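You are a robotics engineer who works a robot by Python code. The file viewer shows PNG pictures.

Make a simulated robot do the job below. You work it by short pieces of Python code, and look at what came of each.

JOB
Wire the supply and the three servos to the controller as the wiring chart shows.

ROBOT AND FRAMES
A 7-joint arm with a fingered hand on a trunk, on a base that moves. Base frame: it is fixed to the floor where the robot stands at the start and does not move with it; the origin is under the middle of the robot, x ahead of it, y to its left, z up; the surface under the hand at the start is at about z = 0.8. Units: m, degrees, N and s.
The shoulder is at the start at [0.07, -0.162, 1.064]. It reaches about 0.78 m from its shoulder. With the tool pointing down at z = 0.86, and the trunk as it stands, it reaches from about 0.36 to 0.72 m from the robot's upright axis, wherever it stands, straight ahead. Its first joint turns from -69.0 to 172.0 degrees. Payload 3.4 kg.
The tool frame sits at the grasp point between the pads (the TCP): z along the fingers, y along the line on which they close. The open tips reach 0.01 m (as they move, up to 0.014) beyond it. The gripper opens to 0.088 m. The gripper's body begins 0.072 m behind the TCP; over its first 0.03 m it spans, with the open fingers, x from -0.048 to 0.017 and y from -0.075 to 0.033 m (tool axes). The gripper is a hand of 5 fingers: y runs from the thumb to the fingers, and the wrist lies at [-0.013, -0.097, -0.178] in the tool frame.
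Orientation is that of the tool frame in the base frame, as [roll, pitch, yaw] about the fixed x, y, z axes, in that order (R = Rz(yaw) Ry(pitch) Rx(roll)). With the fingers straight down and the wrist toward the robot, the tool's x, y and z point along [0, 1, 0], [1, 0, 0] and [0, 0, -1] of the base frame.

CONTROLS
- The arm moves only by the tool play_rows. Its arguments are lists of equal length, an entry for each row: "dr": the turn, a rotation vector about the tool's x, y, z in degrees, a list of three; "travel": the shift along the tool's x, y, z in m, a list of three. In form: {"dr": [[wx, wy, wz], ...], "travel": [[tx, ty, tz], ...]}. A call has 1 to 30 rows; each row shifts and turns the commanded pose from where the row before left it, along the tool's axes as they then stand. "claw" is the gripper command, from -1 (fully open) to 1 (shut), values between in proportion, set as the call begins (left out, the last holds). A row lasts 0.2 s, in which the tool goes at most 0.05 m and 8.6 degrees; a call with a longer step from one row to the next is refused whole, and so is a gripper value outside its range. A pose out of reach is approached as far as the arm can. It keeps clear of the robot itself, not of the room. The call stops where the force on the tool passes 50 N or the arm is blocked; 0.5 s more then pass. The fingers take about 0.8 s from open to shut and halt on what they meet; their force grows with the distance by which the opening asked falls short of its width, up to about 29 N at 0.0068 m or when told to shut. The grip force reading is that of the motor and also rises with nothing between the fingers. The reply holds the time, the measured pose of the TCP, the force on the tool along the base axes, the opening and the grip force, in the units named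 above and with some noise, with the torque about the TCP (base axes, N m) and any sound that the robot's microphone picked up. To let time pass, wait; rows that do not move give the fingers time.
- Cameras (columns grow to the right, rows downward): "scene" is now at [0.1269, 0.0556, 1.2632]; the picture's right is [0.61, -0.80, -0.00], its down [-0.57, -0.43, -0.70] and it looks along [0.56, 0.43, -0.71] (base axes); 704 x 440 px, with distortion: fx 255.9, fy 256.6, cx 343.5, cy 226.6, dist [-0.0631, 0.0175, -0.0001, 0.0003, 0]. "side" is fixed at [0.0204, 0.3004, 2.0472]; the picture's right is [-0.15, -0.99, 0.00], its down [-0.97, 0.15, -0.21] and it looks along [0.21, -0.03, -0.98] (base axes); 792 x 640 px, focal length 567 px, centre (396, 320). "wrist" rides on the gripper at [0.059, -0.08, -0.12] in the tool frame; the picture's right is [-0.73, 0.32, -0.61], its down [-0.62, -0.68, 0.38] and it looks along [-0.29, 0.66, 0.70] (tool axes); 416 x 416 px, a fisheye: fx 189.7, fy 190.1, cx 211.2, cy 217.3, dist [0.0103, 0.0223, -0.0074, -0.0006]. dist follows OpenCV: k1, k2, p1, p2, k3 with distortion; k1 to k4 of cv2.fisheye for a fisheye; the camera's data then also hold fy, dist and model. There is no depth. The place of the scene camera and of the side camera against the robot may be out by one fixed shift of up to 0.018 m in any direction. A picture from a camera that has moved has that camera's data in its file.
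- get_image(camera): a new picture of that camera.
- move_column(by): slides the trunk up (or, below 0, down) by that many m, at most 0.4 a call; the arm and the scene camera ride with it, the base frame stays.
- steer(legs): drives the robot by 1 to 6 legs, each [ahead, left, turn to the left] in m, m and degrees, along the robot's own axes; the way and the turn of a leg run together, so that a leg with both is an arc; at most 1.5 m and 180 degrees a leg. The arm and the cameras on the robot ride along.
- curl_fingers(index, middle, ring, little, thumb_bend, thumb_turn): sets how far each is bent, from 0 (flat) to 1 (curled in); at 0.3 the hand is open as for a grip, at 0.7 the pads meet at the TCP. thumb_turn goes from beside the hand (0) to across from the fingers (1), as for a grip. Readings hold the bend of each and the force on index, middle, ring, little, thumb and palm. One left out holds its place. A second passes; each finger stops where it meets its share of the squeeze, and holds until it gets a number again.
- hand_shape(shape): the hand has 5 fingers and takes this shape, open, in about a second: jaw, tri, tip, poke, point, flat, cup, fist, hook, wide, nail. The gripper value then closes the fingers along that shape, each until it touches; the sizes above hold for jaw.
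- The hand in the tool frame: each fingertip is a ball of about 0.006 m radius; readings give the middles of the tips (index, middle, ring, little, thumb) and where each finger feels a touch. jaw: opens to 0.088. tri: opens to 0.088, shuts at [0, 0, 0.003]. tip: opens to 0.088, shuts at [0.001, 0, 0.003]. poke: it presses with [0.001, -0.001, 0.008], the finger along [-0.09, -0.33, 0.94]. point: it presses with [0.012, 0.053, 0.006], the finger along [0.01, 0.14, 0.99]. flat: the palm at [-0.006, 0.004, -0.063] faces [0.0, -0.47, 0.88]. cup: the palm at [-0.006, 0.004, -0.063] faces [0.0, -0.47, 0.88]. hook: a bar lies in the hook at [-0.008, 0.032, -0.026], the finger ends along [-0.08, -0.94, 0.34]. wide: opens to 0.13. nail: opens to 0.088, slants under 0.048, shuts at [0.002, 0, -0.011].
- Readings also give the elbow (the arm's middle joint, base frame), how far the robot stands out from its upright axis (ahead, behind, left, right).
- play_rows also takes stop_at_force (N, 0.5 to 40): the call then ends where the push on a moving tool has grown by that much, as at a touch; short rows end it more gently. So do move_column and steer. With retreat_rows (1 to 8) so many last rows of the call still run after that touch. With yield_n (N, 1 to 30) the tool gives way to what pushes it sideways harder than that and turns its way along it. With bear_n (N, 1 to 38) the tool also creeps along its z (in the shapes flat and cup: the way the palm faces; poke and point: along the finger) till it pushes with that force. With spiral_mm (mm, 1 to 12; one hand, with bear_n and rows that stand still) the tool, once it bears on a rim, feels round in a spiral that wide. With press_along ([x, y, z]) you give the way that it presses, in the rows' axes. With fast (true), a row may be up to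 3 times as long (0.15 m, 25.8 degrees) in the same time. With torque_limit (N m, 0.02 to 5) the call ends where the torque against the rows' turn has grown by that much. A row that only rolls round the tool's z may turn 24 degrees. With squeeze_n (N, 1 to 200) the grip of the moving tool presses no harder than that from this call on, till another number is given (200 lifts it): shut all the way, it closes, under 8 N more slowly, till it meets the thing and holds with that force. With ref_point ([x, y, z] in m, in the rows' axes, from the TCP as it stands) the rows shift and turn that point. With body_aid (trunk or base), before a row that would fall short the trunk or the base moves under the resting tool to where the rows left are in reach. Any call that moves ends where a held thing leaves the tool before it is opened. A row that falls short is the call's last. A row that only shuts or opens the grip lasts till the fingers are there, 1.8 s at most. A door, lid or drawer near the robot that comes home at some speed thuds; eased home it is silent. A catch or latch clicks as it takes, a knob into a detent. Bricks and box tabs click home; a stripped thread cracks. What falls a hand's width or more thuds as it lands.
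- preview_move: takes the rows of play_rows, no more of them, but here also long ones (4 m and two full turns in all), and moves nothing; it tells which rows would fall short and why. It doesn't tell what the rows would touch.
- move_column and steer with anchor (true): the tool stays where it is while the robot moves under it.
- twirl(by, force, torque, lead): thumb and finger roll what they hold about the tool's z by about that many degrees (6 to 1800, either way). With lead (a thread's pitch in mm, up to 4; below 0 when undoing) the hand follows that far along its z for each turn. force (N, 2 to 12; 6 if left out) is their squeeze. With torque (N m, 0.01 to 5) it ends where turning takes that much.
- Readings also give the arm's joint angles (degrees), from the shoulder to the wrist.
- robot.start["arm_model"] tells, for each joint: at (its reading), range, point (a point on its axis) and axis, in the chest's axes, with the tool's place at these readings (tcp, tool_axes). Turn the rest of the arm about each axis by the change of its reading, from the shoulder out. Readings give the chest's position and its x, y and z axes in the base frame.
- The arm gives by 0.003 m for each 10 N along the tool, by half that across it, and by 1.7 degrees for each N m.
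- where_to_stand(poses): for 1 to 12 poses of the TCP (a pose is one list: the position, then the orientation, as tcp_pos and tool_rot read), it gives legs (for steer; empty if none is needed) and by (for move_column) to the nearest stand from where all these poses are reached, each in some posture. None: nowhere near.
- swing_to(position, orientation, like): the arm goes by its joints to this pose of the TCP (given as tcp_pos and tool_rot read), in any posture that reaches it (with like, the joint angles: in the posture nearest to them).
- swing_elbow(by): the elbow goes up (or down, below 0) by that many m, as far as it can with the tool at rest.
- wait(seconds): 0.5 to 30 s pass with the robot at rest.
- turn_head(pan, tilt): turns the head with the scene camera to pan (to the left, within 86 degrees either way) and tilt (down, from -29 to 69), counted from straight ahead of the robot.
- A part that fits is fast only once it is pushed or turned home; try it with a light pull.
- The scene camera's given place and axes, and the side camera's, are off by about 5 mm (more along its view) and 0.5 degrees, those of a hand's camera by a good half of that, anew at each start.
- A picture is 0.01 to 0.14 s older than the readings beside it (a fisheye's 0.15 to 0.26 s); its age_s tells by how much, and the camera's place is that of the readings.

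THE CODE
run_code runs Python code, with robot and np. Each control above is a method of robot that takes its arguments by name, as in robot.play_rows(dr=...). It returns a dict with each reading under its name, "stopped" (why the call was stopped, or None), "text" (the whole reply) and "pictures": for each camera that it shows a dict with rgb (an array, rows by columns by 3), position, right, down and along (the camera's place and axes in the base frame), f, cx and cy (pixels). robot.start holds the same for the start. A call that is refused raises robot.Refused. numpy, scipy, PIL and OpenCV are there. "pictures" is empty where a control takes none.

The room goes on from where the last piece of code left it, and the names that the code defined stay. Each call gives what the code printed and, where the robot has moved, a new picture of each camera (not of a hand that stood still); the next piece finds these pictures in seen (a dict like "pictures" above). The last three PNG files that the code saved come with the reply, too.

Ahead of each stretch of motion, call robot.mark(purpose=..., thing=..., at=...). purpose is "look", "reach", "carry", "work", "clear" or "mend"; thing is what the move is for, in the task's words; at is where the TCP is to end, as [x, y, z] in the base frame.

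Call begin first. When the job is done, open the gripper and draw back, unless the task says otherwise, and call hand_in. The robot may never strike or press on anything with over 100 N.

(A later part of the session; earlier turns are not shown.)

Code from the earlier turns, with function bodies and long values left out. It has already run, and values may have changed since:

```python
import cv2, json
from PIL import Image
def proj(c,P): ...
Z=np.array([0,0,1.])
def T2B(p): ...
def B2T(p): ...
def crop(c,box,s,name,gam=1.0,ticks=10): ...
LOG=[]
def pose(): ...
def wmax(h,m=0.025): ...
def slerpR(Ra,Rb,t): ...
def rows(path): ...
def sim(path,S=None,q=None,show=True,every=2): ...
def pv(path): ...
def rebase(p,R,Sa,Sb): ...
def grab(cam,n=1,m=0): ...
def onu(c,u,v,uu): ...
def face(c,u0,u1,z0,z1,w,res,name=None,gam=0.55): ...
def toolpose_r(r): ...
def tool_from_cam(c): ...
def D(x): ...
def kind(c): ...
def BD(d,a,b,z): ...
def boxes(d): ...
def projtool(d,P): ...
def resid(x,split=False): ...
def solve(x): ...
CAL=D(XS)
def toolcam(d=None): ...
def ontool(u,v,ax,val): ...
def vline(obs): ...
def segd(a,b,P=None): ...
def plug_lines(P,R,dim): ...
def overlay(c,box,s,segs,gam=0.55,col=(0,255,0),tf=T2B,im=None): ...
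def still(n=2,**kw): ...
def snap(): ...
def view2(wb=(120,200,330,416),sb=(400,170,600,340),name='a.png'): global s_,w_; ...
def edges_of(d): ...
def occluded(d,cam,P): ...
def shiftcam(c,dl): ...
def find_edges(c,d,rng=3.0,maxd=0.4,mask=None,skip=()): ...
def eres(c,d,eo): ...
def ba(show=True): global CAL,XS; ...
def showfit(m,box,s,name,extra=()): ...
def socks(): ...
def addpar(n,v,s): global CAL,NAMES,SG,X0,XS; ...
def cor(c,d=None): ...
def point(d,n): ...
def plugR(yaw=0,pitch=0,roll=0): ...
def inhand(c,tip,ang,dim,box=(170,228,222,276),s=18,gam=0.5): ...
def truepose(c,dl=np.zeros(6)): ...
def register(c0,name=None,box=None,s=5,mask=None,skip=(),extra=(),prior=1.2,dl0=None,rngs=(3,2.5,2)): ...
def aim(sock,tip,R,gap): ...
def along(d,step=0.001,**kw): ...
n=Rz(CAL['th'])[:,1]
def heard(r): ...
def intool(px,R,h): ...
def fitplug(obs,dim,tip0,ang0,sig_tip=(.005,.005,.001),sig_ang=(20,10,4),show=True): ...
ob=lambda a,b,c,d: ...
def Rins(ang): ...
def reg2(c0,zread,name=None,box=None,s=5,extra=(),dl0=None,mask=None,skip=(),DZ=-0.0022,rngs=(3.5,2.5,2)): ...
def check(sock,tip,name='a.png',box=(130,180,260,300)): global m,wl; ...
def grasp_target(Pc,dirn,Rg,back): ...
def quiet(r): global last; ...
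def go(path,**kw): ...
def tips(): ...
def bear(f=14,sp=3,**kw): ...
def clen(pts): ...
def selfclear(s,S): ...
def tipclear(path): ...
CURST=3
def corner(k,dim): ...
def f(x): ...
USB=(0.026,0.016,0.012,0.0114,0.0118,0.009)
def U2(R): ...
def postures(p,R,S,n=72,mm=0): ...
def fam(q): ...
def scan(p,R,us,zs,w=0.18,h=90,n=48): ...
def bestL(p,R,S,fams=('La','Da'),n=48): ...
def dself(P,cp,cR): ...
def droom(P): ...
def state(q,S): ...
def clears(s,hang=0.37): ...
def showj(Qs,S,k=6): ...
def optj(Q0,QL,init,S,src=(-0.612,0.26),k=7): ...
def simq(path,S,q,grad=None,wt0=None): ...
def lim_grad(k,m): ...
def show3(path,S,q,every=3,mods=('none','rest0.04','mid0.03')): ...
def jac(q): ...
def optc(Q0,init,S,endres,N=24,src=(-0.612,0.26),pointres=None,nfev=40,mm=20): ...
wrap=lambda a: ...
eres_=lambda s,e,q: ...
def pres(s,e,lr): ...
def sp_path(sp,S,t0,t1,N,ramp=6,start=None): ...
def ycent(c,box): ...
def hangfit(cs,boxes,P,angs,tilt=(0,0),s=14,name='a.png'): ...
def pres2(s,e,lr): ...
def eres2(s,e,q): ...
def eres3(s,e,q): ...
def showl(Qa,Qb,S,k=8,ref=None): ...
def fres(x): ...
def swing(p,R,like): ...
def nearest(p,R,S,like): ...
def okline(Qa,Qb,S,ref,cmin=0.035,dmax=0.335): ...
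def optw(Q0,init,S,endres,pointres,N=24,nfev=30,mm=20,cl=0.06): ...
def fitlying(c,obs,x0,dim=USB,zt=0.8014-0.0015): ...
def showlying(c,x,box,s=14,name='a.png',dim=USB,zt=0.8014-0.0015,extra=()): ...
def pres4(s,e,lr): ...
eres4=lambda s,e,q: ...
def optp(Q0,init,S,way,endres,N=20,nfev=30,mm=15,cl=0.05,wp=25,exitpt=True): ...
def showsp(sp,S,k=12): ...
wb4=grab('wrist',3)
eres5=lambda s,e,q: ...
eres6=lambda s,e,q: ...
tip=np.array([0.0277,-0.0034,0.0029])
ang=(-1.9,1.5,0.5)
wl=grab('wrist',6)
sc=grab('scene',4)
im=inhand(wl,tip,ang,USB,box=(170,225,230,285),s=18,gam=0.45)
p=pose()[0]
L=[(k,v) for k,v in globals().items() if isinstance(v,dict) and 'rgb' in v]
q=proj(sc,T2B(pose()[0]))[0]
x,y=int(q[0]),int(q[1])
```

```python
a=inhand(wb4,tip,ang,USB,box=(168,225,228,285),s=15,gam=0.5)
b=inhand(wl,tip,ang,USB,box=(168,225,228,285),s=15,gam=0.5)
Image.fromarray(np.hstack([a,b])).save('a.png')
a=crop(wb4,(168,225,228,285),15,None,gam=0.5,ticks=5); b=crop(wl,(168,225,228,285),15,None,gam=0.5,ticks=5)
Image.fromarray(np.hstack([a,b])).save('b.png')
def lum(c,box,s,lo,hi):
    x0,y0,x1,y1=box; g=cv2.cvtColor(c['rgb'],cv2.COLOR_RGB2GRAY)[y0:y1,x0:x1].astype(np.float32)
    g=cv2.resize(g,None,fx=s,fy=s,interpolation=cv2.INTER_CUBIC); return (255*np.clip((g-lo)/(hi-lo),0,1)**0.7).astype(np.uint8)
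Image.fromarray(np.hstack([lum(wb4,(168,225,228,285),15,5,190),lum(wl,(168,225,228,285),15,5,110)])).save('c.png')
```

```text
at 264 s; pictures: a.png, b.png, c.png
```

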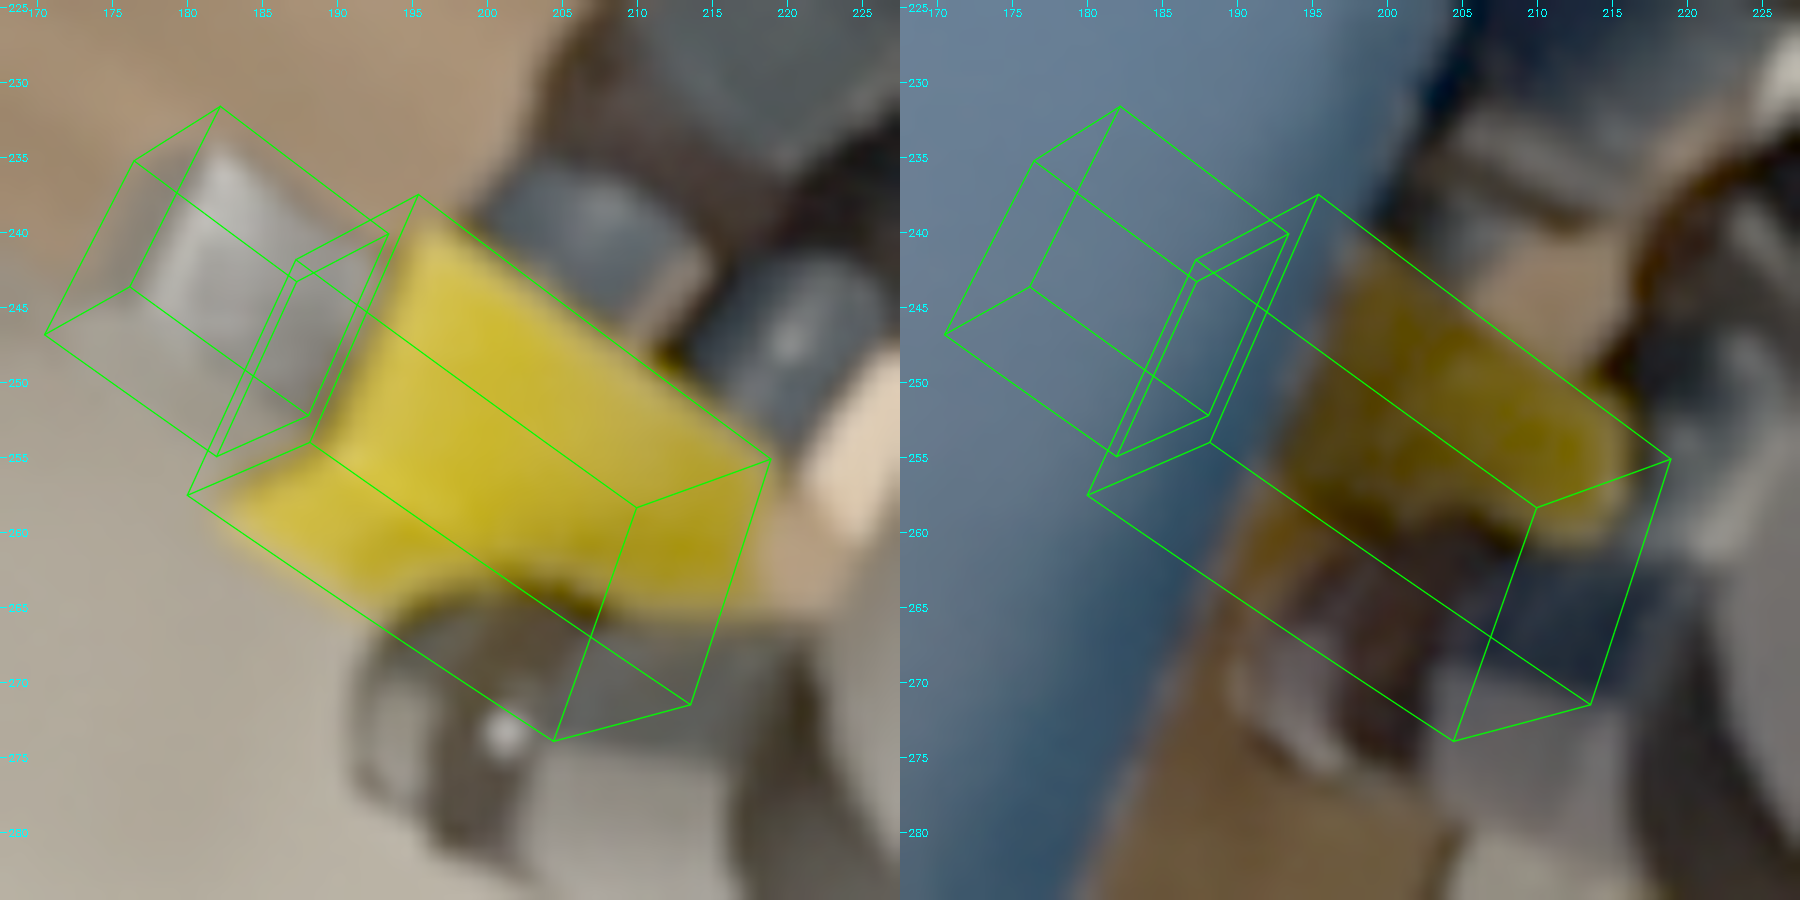

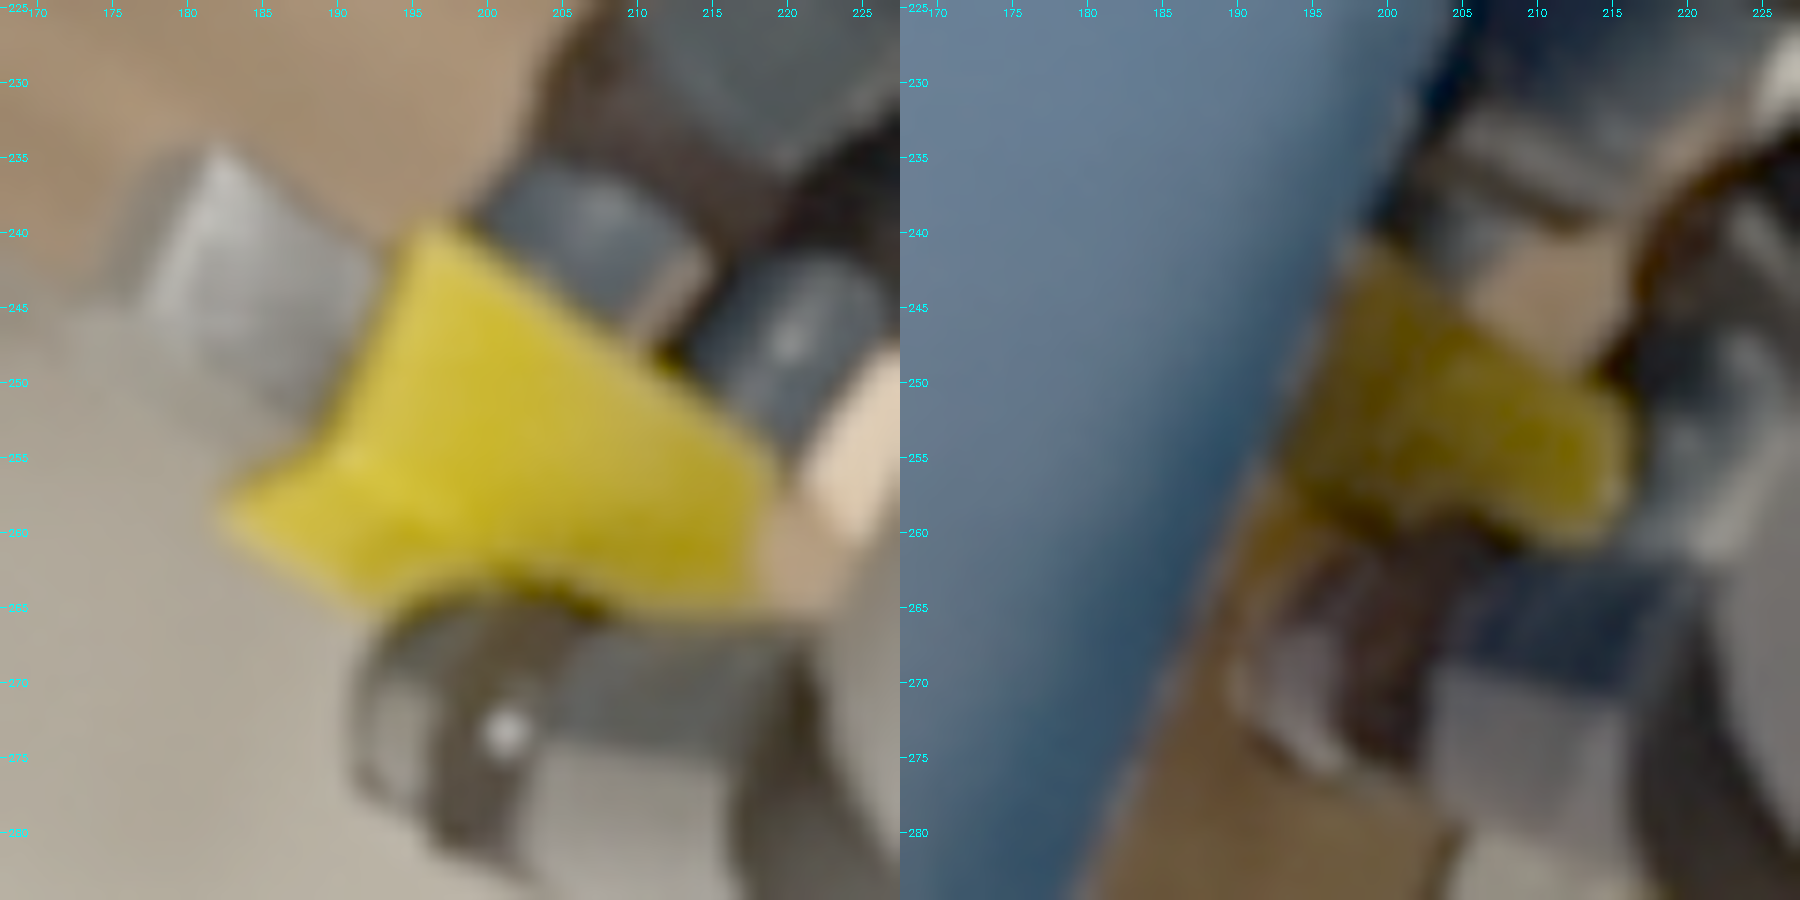

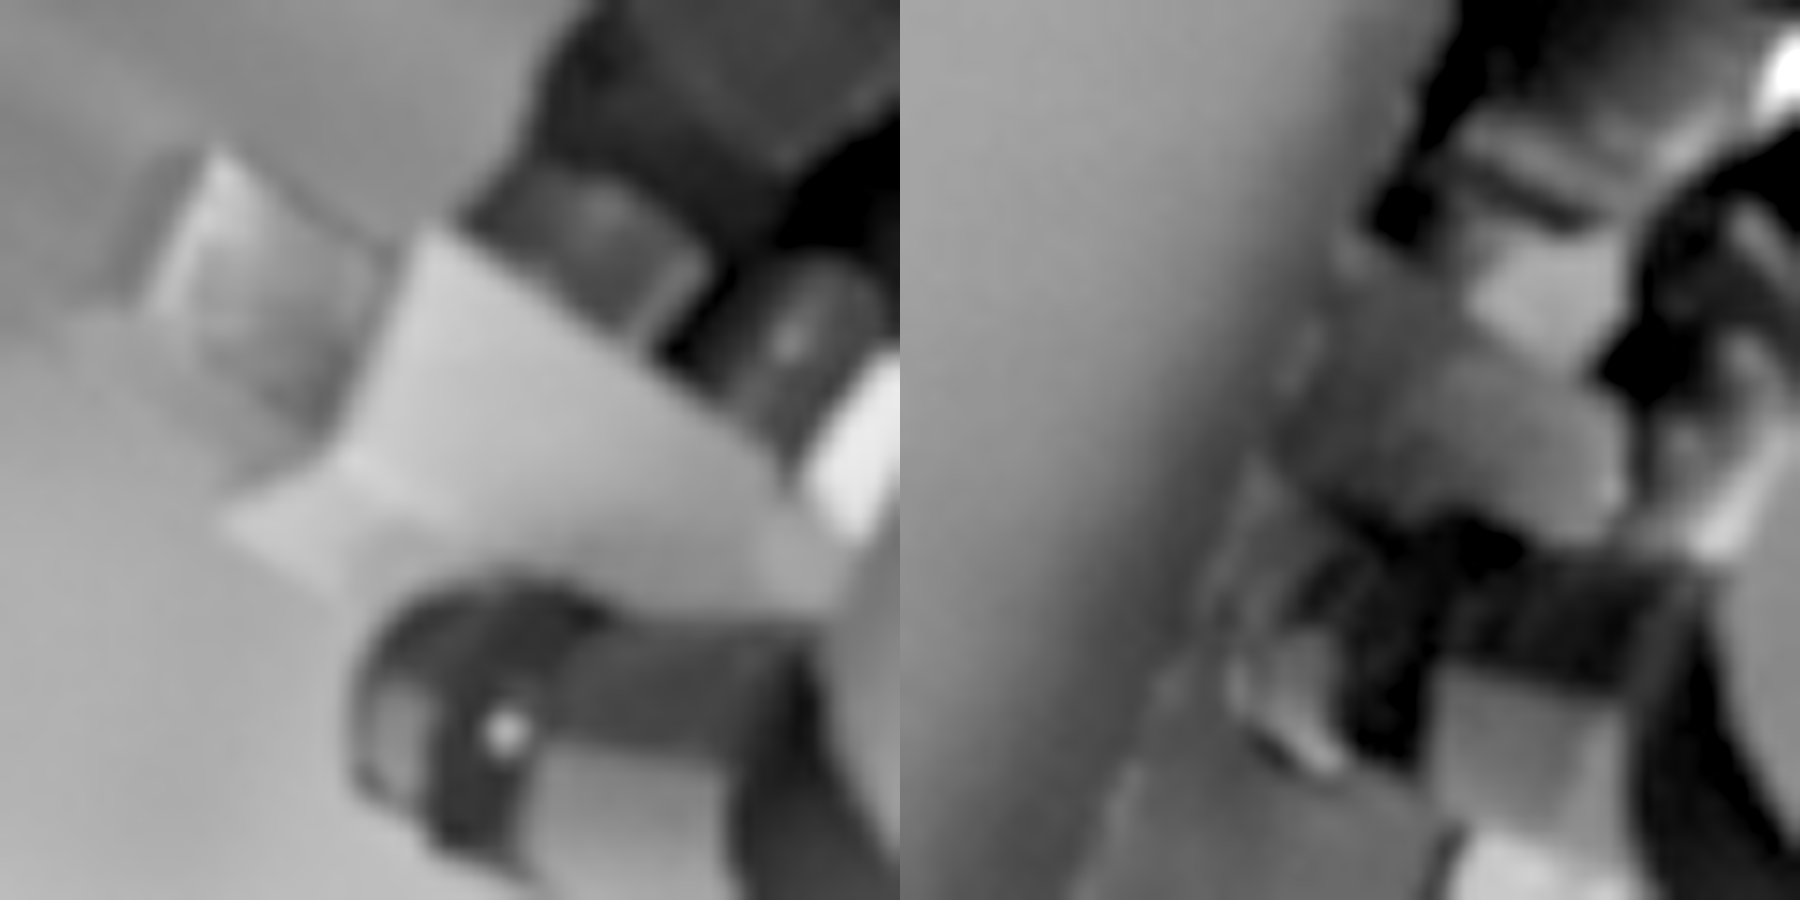

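```python
robot.mark(purpose='work',thing='yellow plug into port 3',at=T2B(pose()[0]+n*0.005).tolist())
r=bear(16,0,k=8)
print(r['text'])
```

```text
t 265.8 stop  p [0.1631 0.4245 0.8357] phi 88.1 zdir [ 0.013 -0.032 -0.999] F [ -0.1 -15.3   1.8] w 0.0028 gf 24.2
   q [20.1, 67.4, -69.4, 43.7, -129.6, 35.5, -77.5] el [-0.077  0.295  1.199] stand [-0.507  0.162 90.133  1.33 ]
    None [] ['mean force: [-11.85, -8.13, 0.98]'] [ 1.4  1.5 -0.6] [-0.09, 0.0, -0.08]
   tips [0.0098, 0.0085, 0.0044] [0.0004, -0.013, 0.0017] touch [[0.0099, 0.0051, 0.0038], [-0.0077, 0.0049, 0.0041], None, None, [-0.0005, -0.01, 0.0021]] [13.7, 25.4, 0.0, 0.0, 25.4, 0.1]
clock: 265.8
tcp_pos: [0.446, 0.089, 0.8357]
tool_rot: [179.2, 1.8, 30.4]
wrist_force: [-13.0, -8.1, 1.8]
mean force: [-11.85, -8.13, 0.98]
wrist_torque: [-0.09, 0.0, -0.08]
width: 0.0028
finger_force: 24.2
shape: tri
bend: [0.65, 0.7, 1.0, 1.0, 0.64, 1.0]
finger forces: [13.7, 25.4, 0.0, 0.0, 25.4, 0.1]
fingertips: [[0.0098, 0.0085, 0.0044], [-0.0097, 0.0068, 0.0032], [-0.0212, -0.0045, -0.055], [-0.0307, -0.0041, -0.059], [0.0004, -0.013, 0.0017]]
touch: [[0.0099, 0.0051, 0.0038], [-0.0077, 0.0049, 0.0041], -, -, [-0.0005, -0.01, 0.0021]]
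joint angles: [20.1, 67.4, -69.4, 43.7, -129.6, 35.5, -77.5]
elbow: [0.2084, 0.2225, 1.1986]
joints allow a turn about the tool's z of: [20.0, -60.0]
trunk travel left (down, up): [-0.817, 0.123]
robot x, y, heading: [-0.13, 0.5186, 32.6]
stands out: [0.343, 0.261, 0.261, 0.714]
chest position: [-0.1344, 0.5153, 1.3304]
chest axes: [[0.844, 0.5363, 0.0033], [-0.5363, 0.844, 0.0025], [-0.0014, -0.0039, 1.0]]
head pan, tilt: [0.0, 65.9]
stops so far: 1
at 266 s; pictures: scene, wrist, side
```

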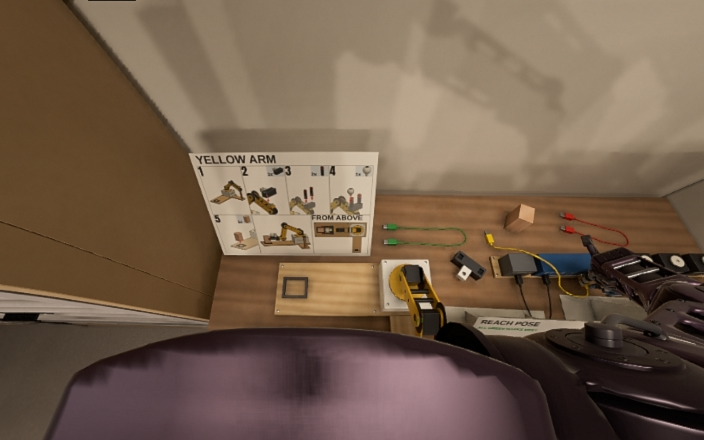

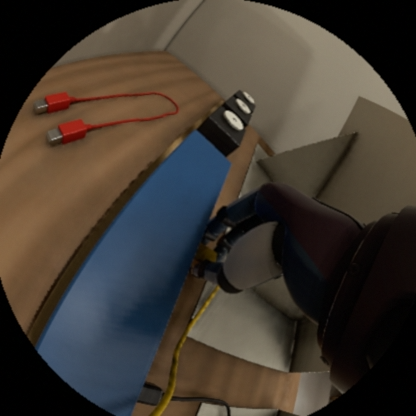

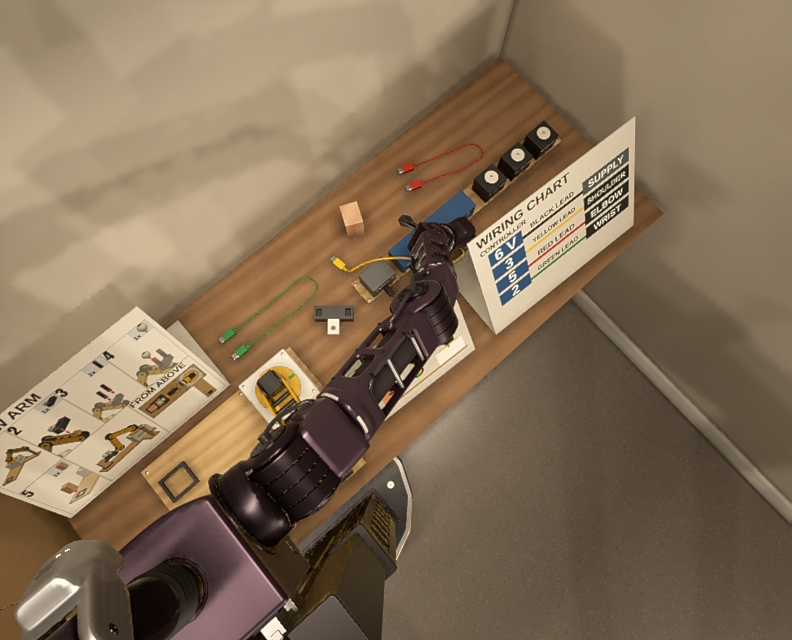

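```python
wl_a=wl
p,R=check('k3',tip,'a.png',box=(140,180,260,300))
wl_b=wl
print(p,R)
a=crop(wl_a,(168,225,228,285),15,None,gam=0.5,ticks=5); b=crop(wl_b,(168,225,228,285),15,None,gam=0.5,ticks=5)
Image.fromarray(np.hstack([a,b])).save('b.png')
```

```text
reg [-2.36  0.39 -2.57  0.03 -0.43  0.03] n 196 mad 0.20 tip-socket [3.4 4.2 0.9]
[0.1621 0.4258 0.8344] [[ 0.0299  0.9994  0.0185]
 [ 0.999  -0.0293 -0.0324]
 [-0.0319  0.0194 -0.9993]]
at 266 s; pictures: a.png, b.png
```

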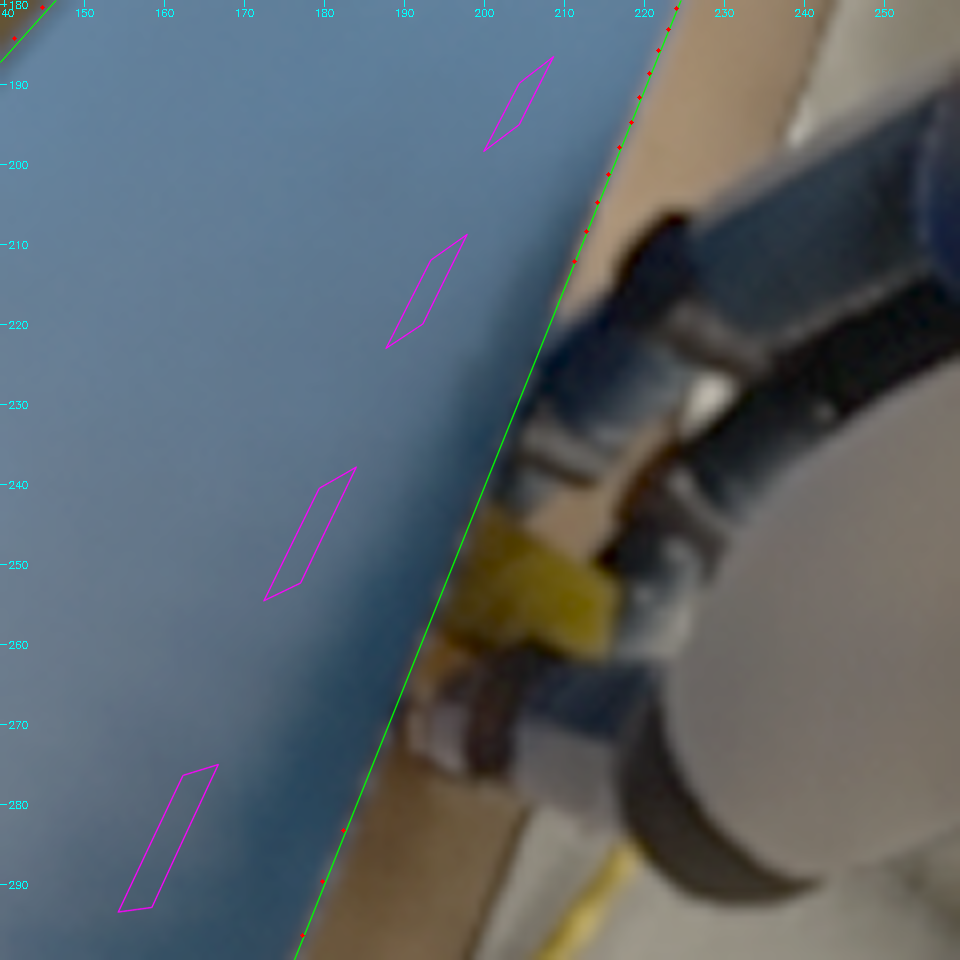

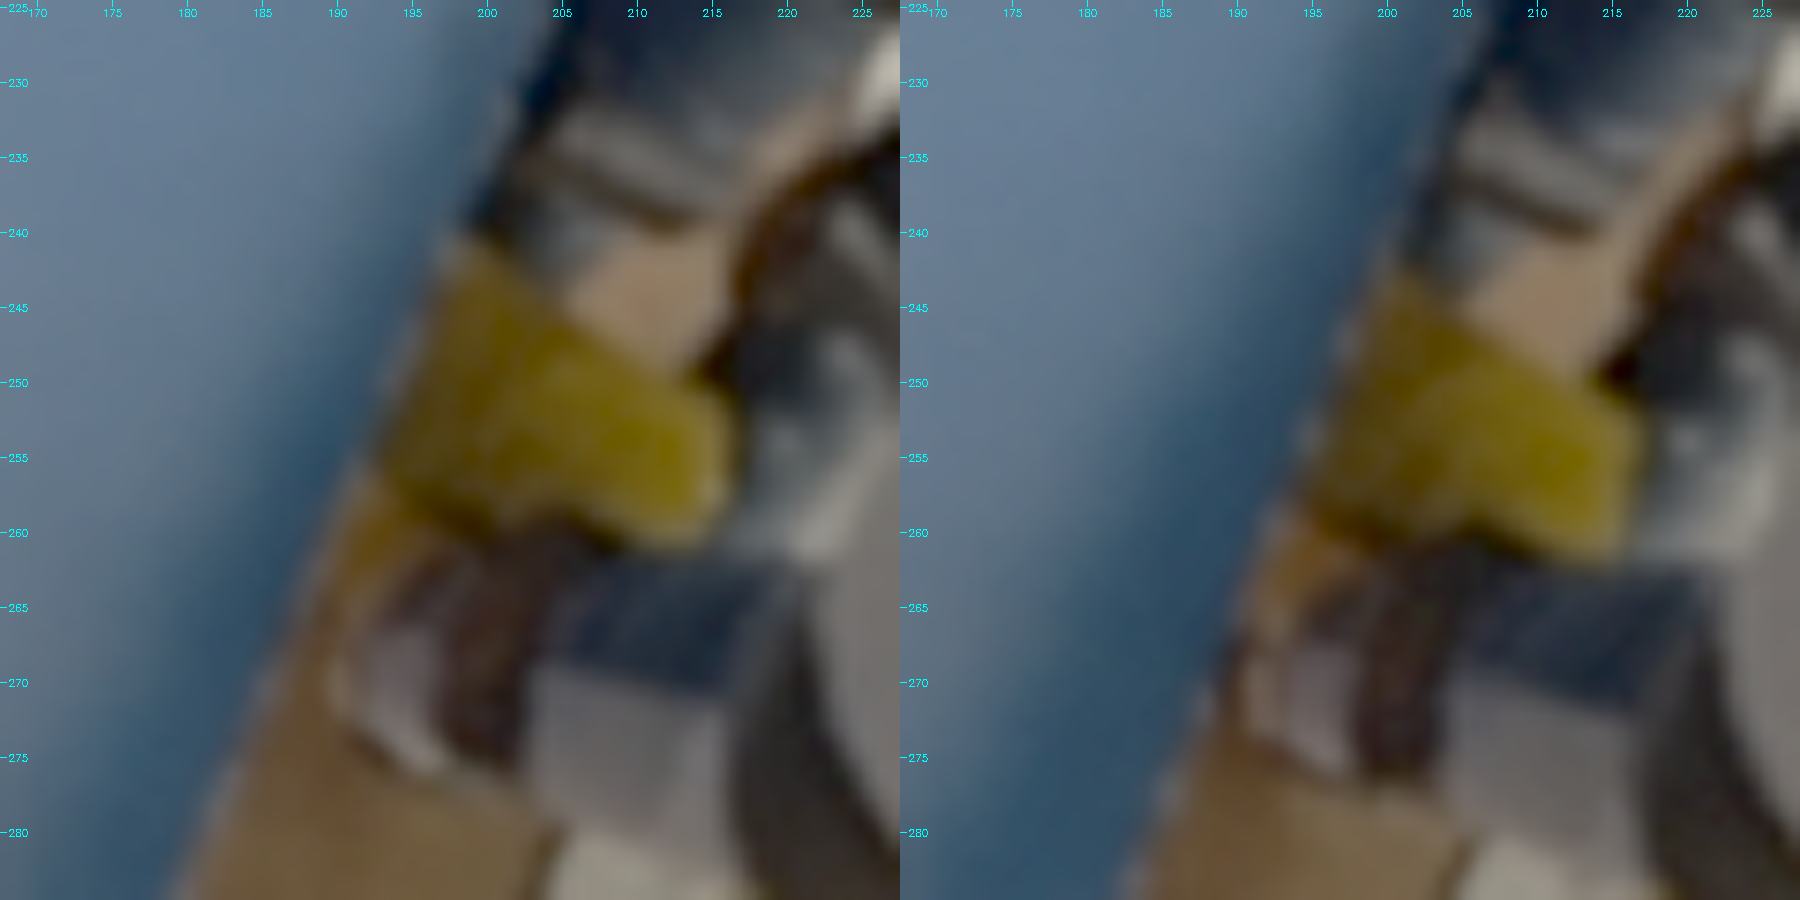

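```python
def ft(k=12):
    rs=[robot.get_image(camera='wrist') for i in range(k)]
    F=np.array([B2T(r['wrist_force']) for r in rs]); T=np.array([B2T(r['wrist_torque']) for r in rs])
    print('F',F.mean(0).round(2),F.std(0).round(2),'T',T.mean(0).round(3),T.std(0).round(3),rs[-1]['clock'])
    return F.mean(0),T.mean(0)
try:
    F,T=ft()
except Exception as e:
    print(e); print(robot.get_image(camera='wrist').keys())
for r in LOG[-22:]:
    print(r['clock'],B2T(r['tcp_pos']).round(3),B2T(r['wrist_force']).round(1),B2T(np.array(r['wrist_torque'])).round(2))
```

```text
'wrist_force'
dict_keys(['stopped', 'text', 'taken', 'pictures'])
210.2 [-0.029  0.557  0.81 ] [-0.3 -1.   1.9] [ 0.   -0.05  0.01]
211.1 [-0.029  0.556  0.81 ] [0.8 0.1 0.4] [ 0.03  0.01 -0.02]
213.7 [-0.029  0.556  0.811] [0.5 0.  0.6] [0.   0.02 0.01]
218.6 [0.113 0.515 1.162] [ 0.4  0.3 -0.2] [-0.01  0.03 -0.03]
218.6 [0.113 0.515 1.162] [ 0.4  0.3 -0.2] [-0.01  0.03 -0.03]
223.6 [-0.084  0.56   1.225] [ 0.7 -0.1 -0.4] [-0.01  0.01 -0.03]
223.6 [-0.084  0.56   1.225] [ 0.7 -0.1 -0.4] [-0.01  0.01 -0.03]
225.4 [-0.084  0.56   1.225] [ 0.   1.4 -0.7] [-0.04 -0.01  0.  ]
228.3 [-0.084  0.56   1.225] [-0.3  0.1 -0.8] [-0.01 -0.    0.  ]
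232.9 [-0.07   0.615  1.273] [ 0.3 -0.1  0.1] [ 0.01  0.01 -0.01]
232.9 [-0.07   0.615  1.273] [ 0.3 -0.1  0.1] [ 0.01  0.01 -0.01]
234.2 [-0.071  0.616  1.274] [0.2 0.8 0.1] [-0.01  0.01 -0.02]
240.0 [0.111 0.457 0.928] [-0.7 -1.  -0.8] [ 0.03 -0.02  0.  ]
240.0 [0.111 0.457 0.928] [-0.7 -1.  -0.8] [ 0.03 -0.02  0.  ]
242.3 [0.152 0.415 0.887] [ 0.1 -0.1 -0.9] [ 0.01 -0.03  0.02]
244.9 [0.162 0.415 0.835] [ 0.2 -0.6  0.1] [-0.   -0.02  0.02]
244.9 [0.162 0.415 0.835] [ 0.2 -0.6  0.1] [-0.   -0.02  0.02]
246.7 [0.162 0.422 0.834] [-0.3 -2.5  1.3] [ 0.04 -0.   -0.03]
246.7 [0.162 0.422 0.834] [-0.3 -2.5  1.3] [ 0.04 -0.   -0.03]
263.9 [0.162 0.423 0.836] [ 1.2 -7.1  0.3] [-0.04 -0.06 -0.07]
263.9 [0.162 0.423 0.836] [ 1.2 -7.1  0.3] [-0.04 -0.06 -0.07]
265.8 [0.163 0.425 0.836] [ -0.1 -15.3   1.8] [-0.05 -0.08 -0.08]
at 266 s; pictures: none, as the robot has not moved
```

```python
pre=pose()[0]; pa=(pose()[1].T@n).round(4).tolist()
dr=[[-0.3,0,0.5]]*6+[[0,0,0]]*4
r=robot.play_rows(dr=dr,travel=[[0,0,0]]*len(dr),bear_n=15,press_along=pa,ref_point=[0.024,-0.003,0.003],squeeze_n=12); quiet(r)
print(heard(r),((pose()[0]-pre)*1000).round(1),B2T(np.array(r['wrist_torque'])).round(2),r['fingertips'],r['touch'],r['finger forces'])
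p,R=check('k3',tip,'a.png',box=(140,180,260,300)); wl_c=wl
a=crop(wl_b,(168,225,228,285),15,None,gam=0.5,ticks=5); b=crop(wl_c,(168,225,228,285),15,None,gam=0.5,ticks=5)
Image.fromarray(np.hstack([a,b])).save('b.png')
```

```text
t 268.1 stop  p [0.1633 0.4257 0.8378] phi 85.2 zdir [ 0.044 -0.033 -0.998] F [  3.  -15.3   1.6] w 0.0004 gf 11.9
   q [20.8, 66.9, -69.5, 44.7, -133.3, 39.2, -72.0] el [-0.075  0.298  1.198] stand [-0.507  0.162 90.125  1.33 ]
[] [0.2 1.2 2.1] [-0.05 -0.   -0.08] [[0.0089, 0.008, 0.0045], [-0.0101, 0.0075, 0.0034], [-0.0212, -0.0045, -0.055], [-0.0307, -0.0041, -0.059], [-0.0019, -0.0112, 0.0035]] [[0.0085, 0.0055, 0.0053], [-0.0085, 0.0052, 0.0055], None, None, [-0.0007, -0.0089, 0.0035]] [9.7, 20.4, 0.0, 0.0, 13.8, 0.0]
reg [-2.15 -0.56 -1.82  0.01 -0.31  0.16] n 223 mad 0.22 tip-socket [4.3 5.1 2. ]
at 268 s; pictures: scene, wrist, side, a.png, b.png
```

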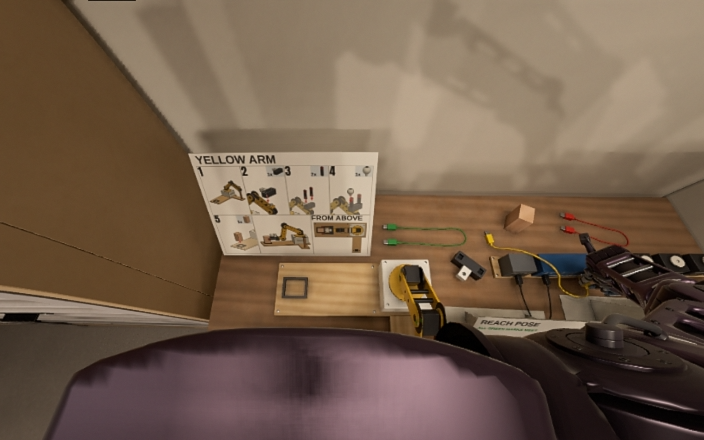

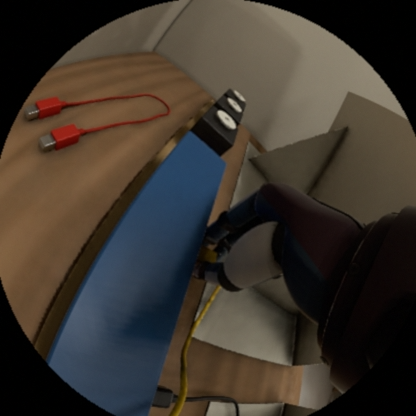

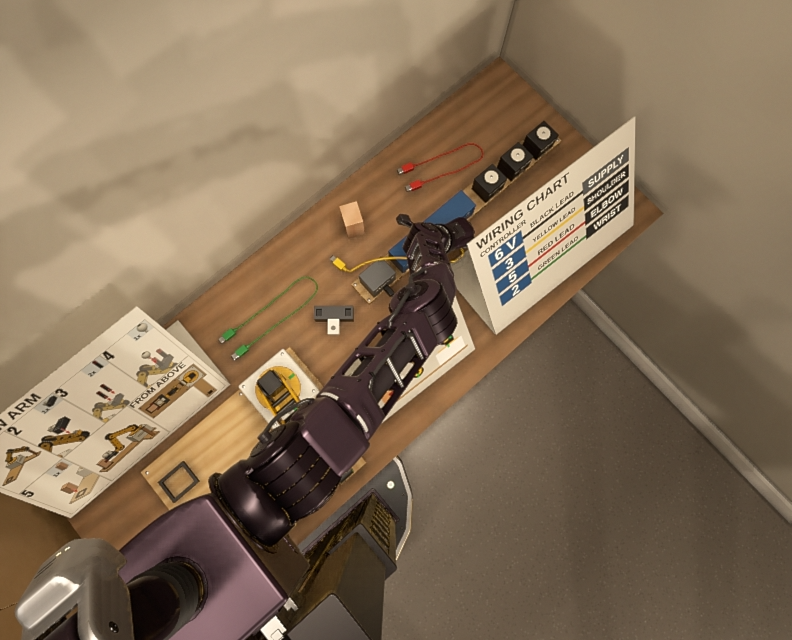

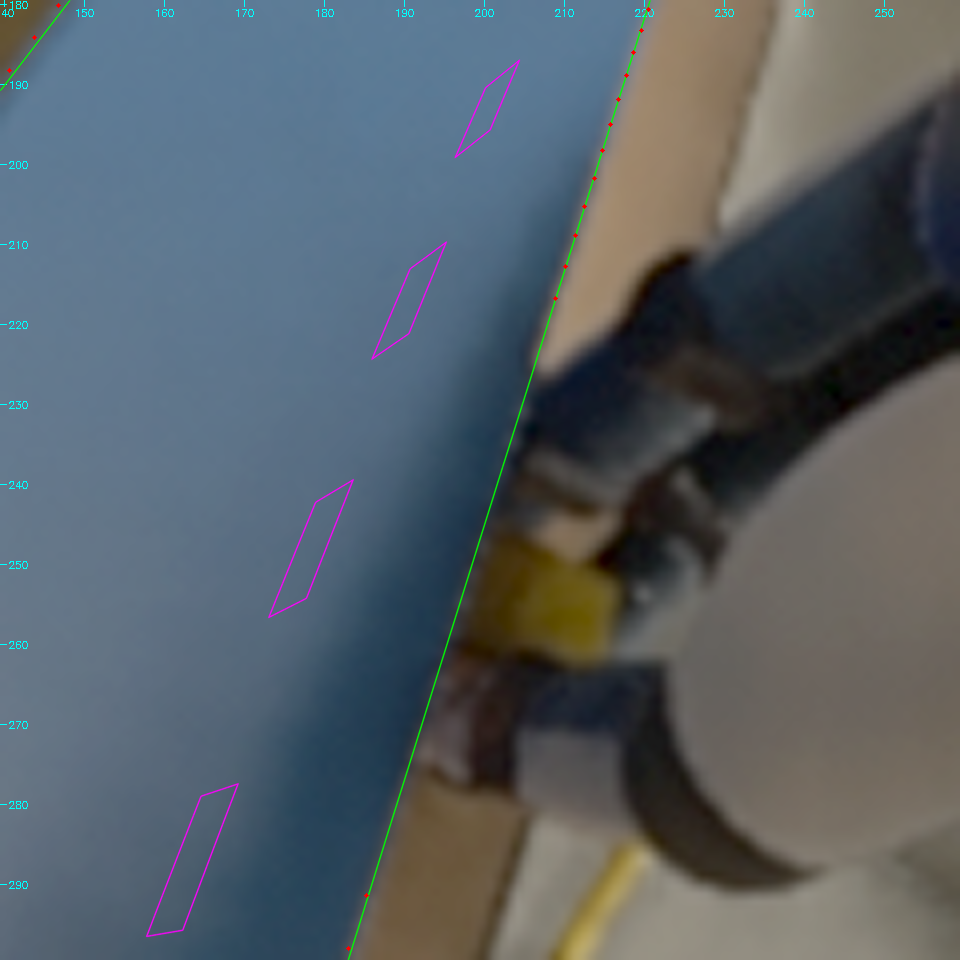

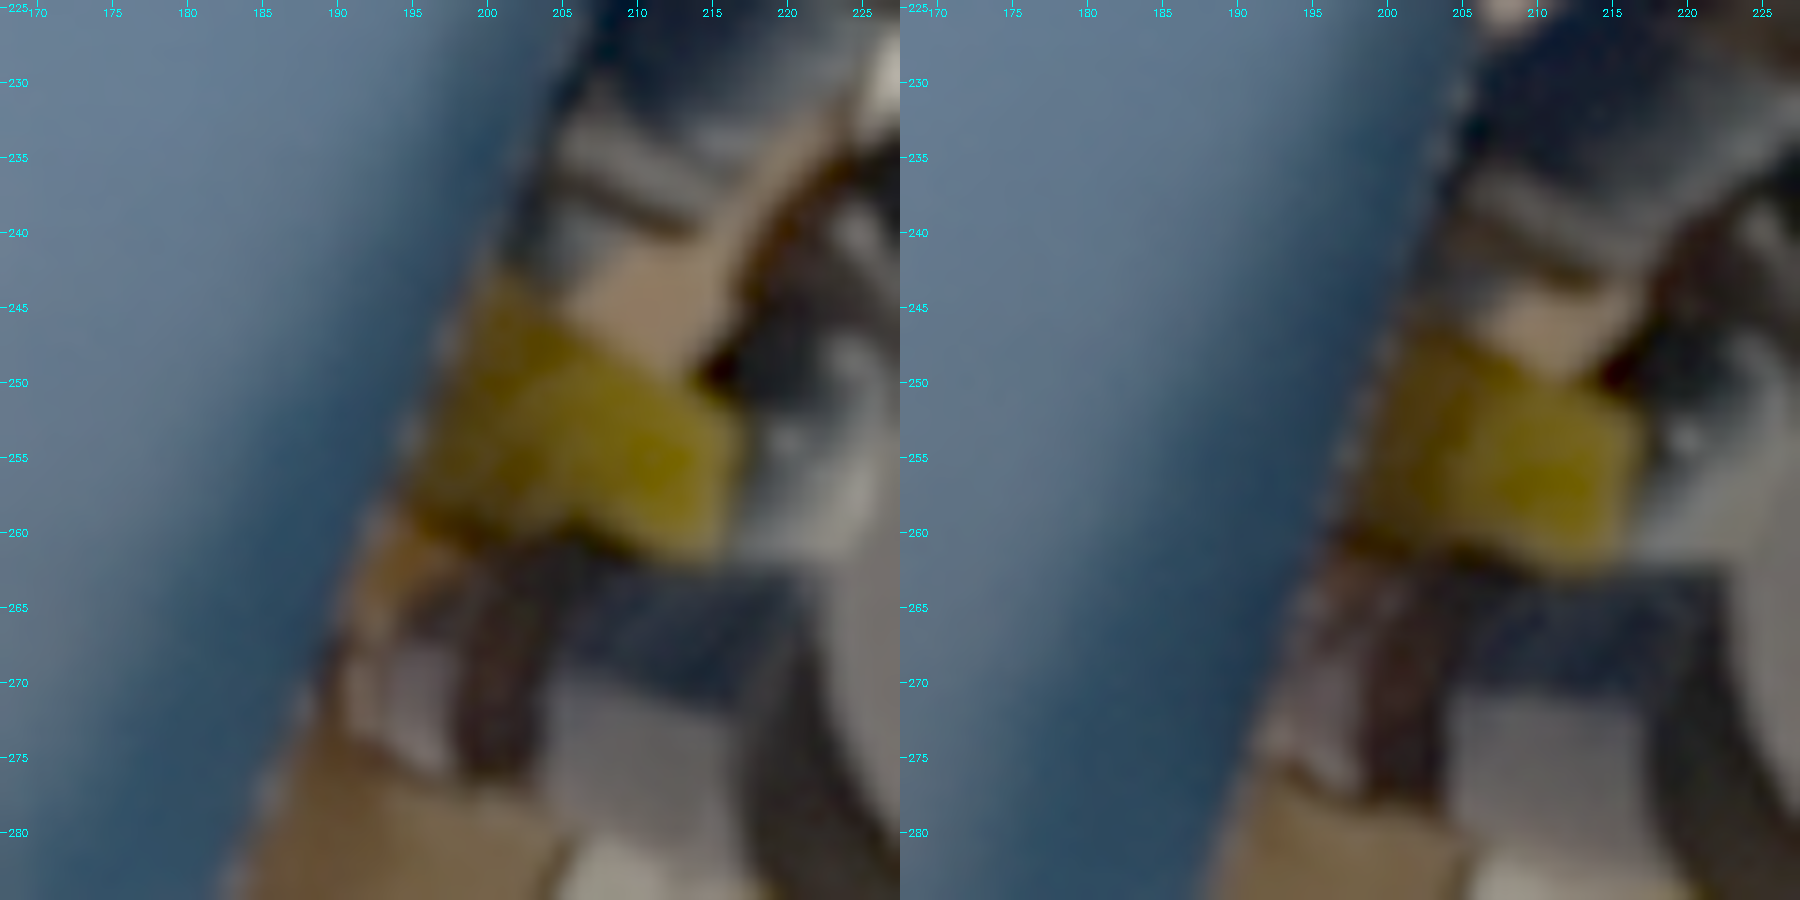

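```python
robot.mark(purpose='mend',thing='yellow plug cocked in port 3',at=T2B(pose()[0]-n*0.003).tolist())
p,R=pose()
r=go([(p,R),(p-n*0.002,R),(p-n*0.004-Z*0.001,R),(p-n*0.004-Z*0.001,R),(p-n*0.004-Z*0.001,R)],squeeze_n=8)
print(B2T(np.array(r['wrist_torque'])).round(2),r['fingertips'],r['touch'],r['finger forces'],B2T(r['mean force']))
p,R=check('k3',tip,'a.png',box=(140,180,260,300)); wl_d=wl
a=crop(wl_c,(168,225,228,285),15,None,gam=0.5,ticks=5); b=crop(wl_d,(168,225,228,285),15,None,gam=0.5,ticks=5)
Image.fromarray(np.hstack([a,b])).save('b.png')
sc=grab('scene',6); crop(sc,(560,255,620,300),18,'c.png',gam=0.6)
```

```text
t 269.1 stop  p [0.1624 0.425  0.8369] phi 85.1 zdir [ 0.041 -0.032 -0.999] F [ 3.6 -9.   1.4] w 0.0 gf 8.2
   q [20.3, 67.4, -69.5, 45.5, -133.2, 39.0, -71.2] el [-0.074  0.295  1.201] stand [-0.505  0.163 90.154  1.33 ]
[-0.01 -0.05 -0.09] [[0.0103, 0.0085, 0.0048], [-0.0092, 0.0079, 0.0051], [-0.0212, -0.0045, -0.055], [-0.0307, -0.0041, -0.059], [-0.001, -0.0134, 0.0023]] [[0.0098, 0.0046, 0.0049], [-0.0066, 0.0056, 0.0041], None, None, [-0.0003, -0.0094, 0.0027]] [9.3, 16.1, 0.0, 0.0, 10.3, 0.0] [  3.9681 -10.2103   2.99  ]
reg [-2.57  0.47 -2.28  0.01 -0.27 -0.01] n 213 mad 0.21 tip-socket [4.4 4.3 1.6]
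at 269 s; pictures: scene, wrist, side, a.png, b.png, c.png
```

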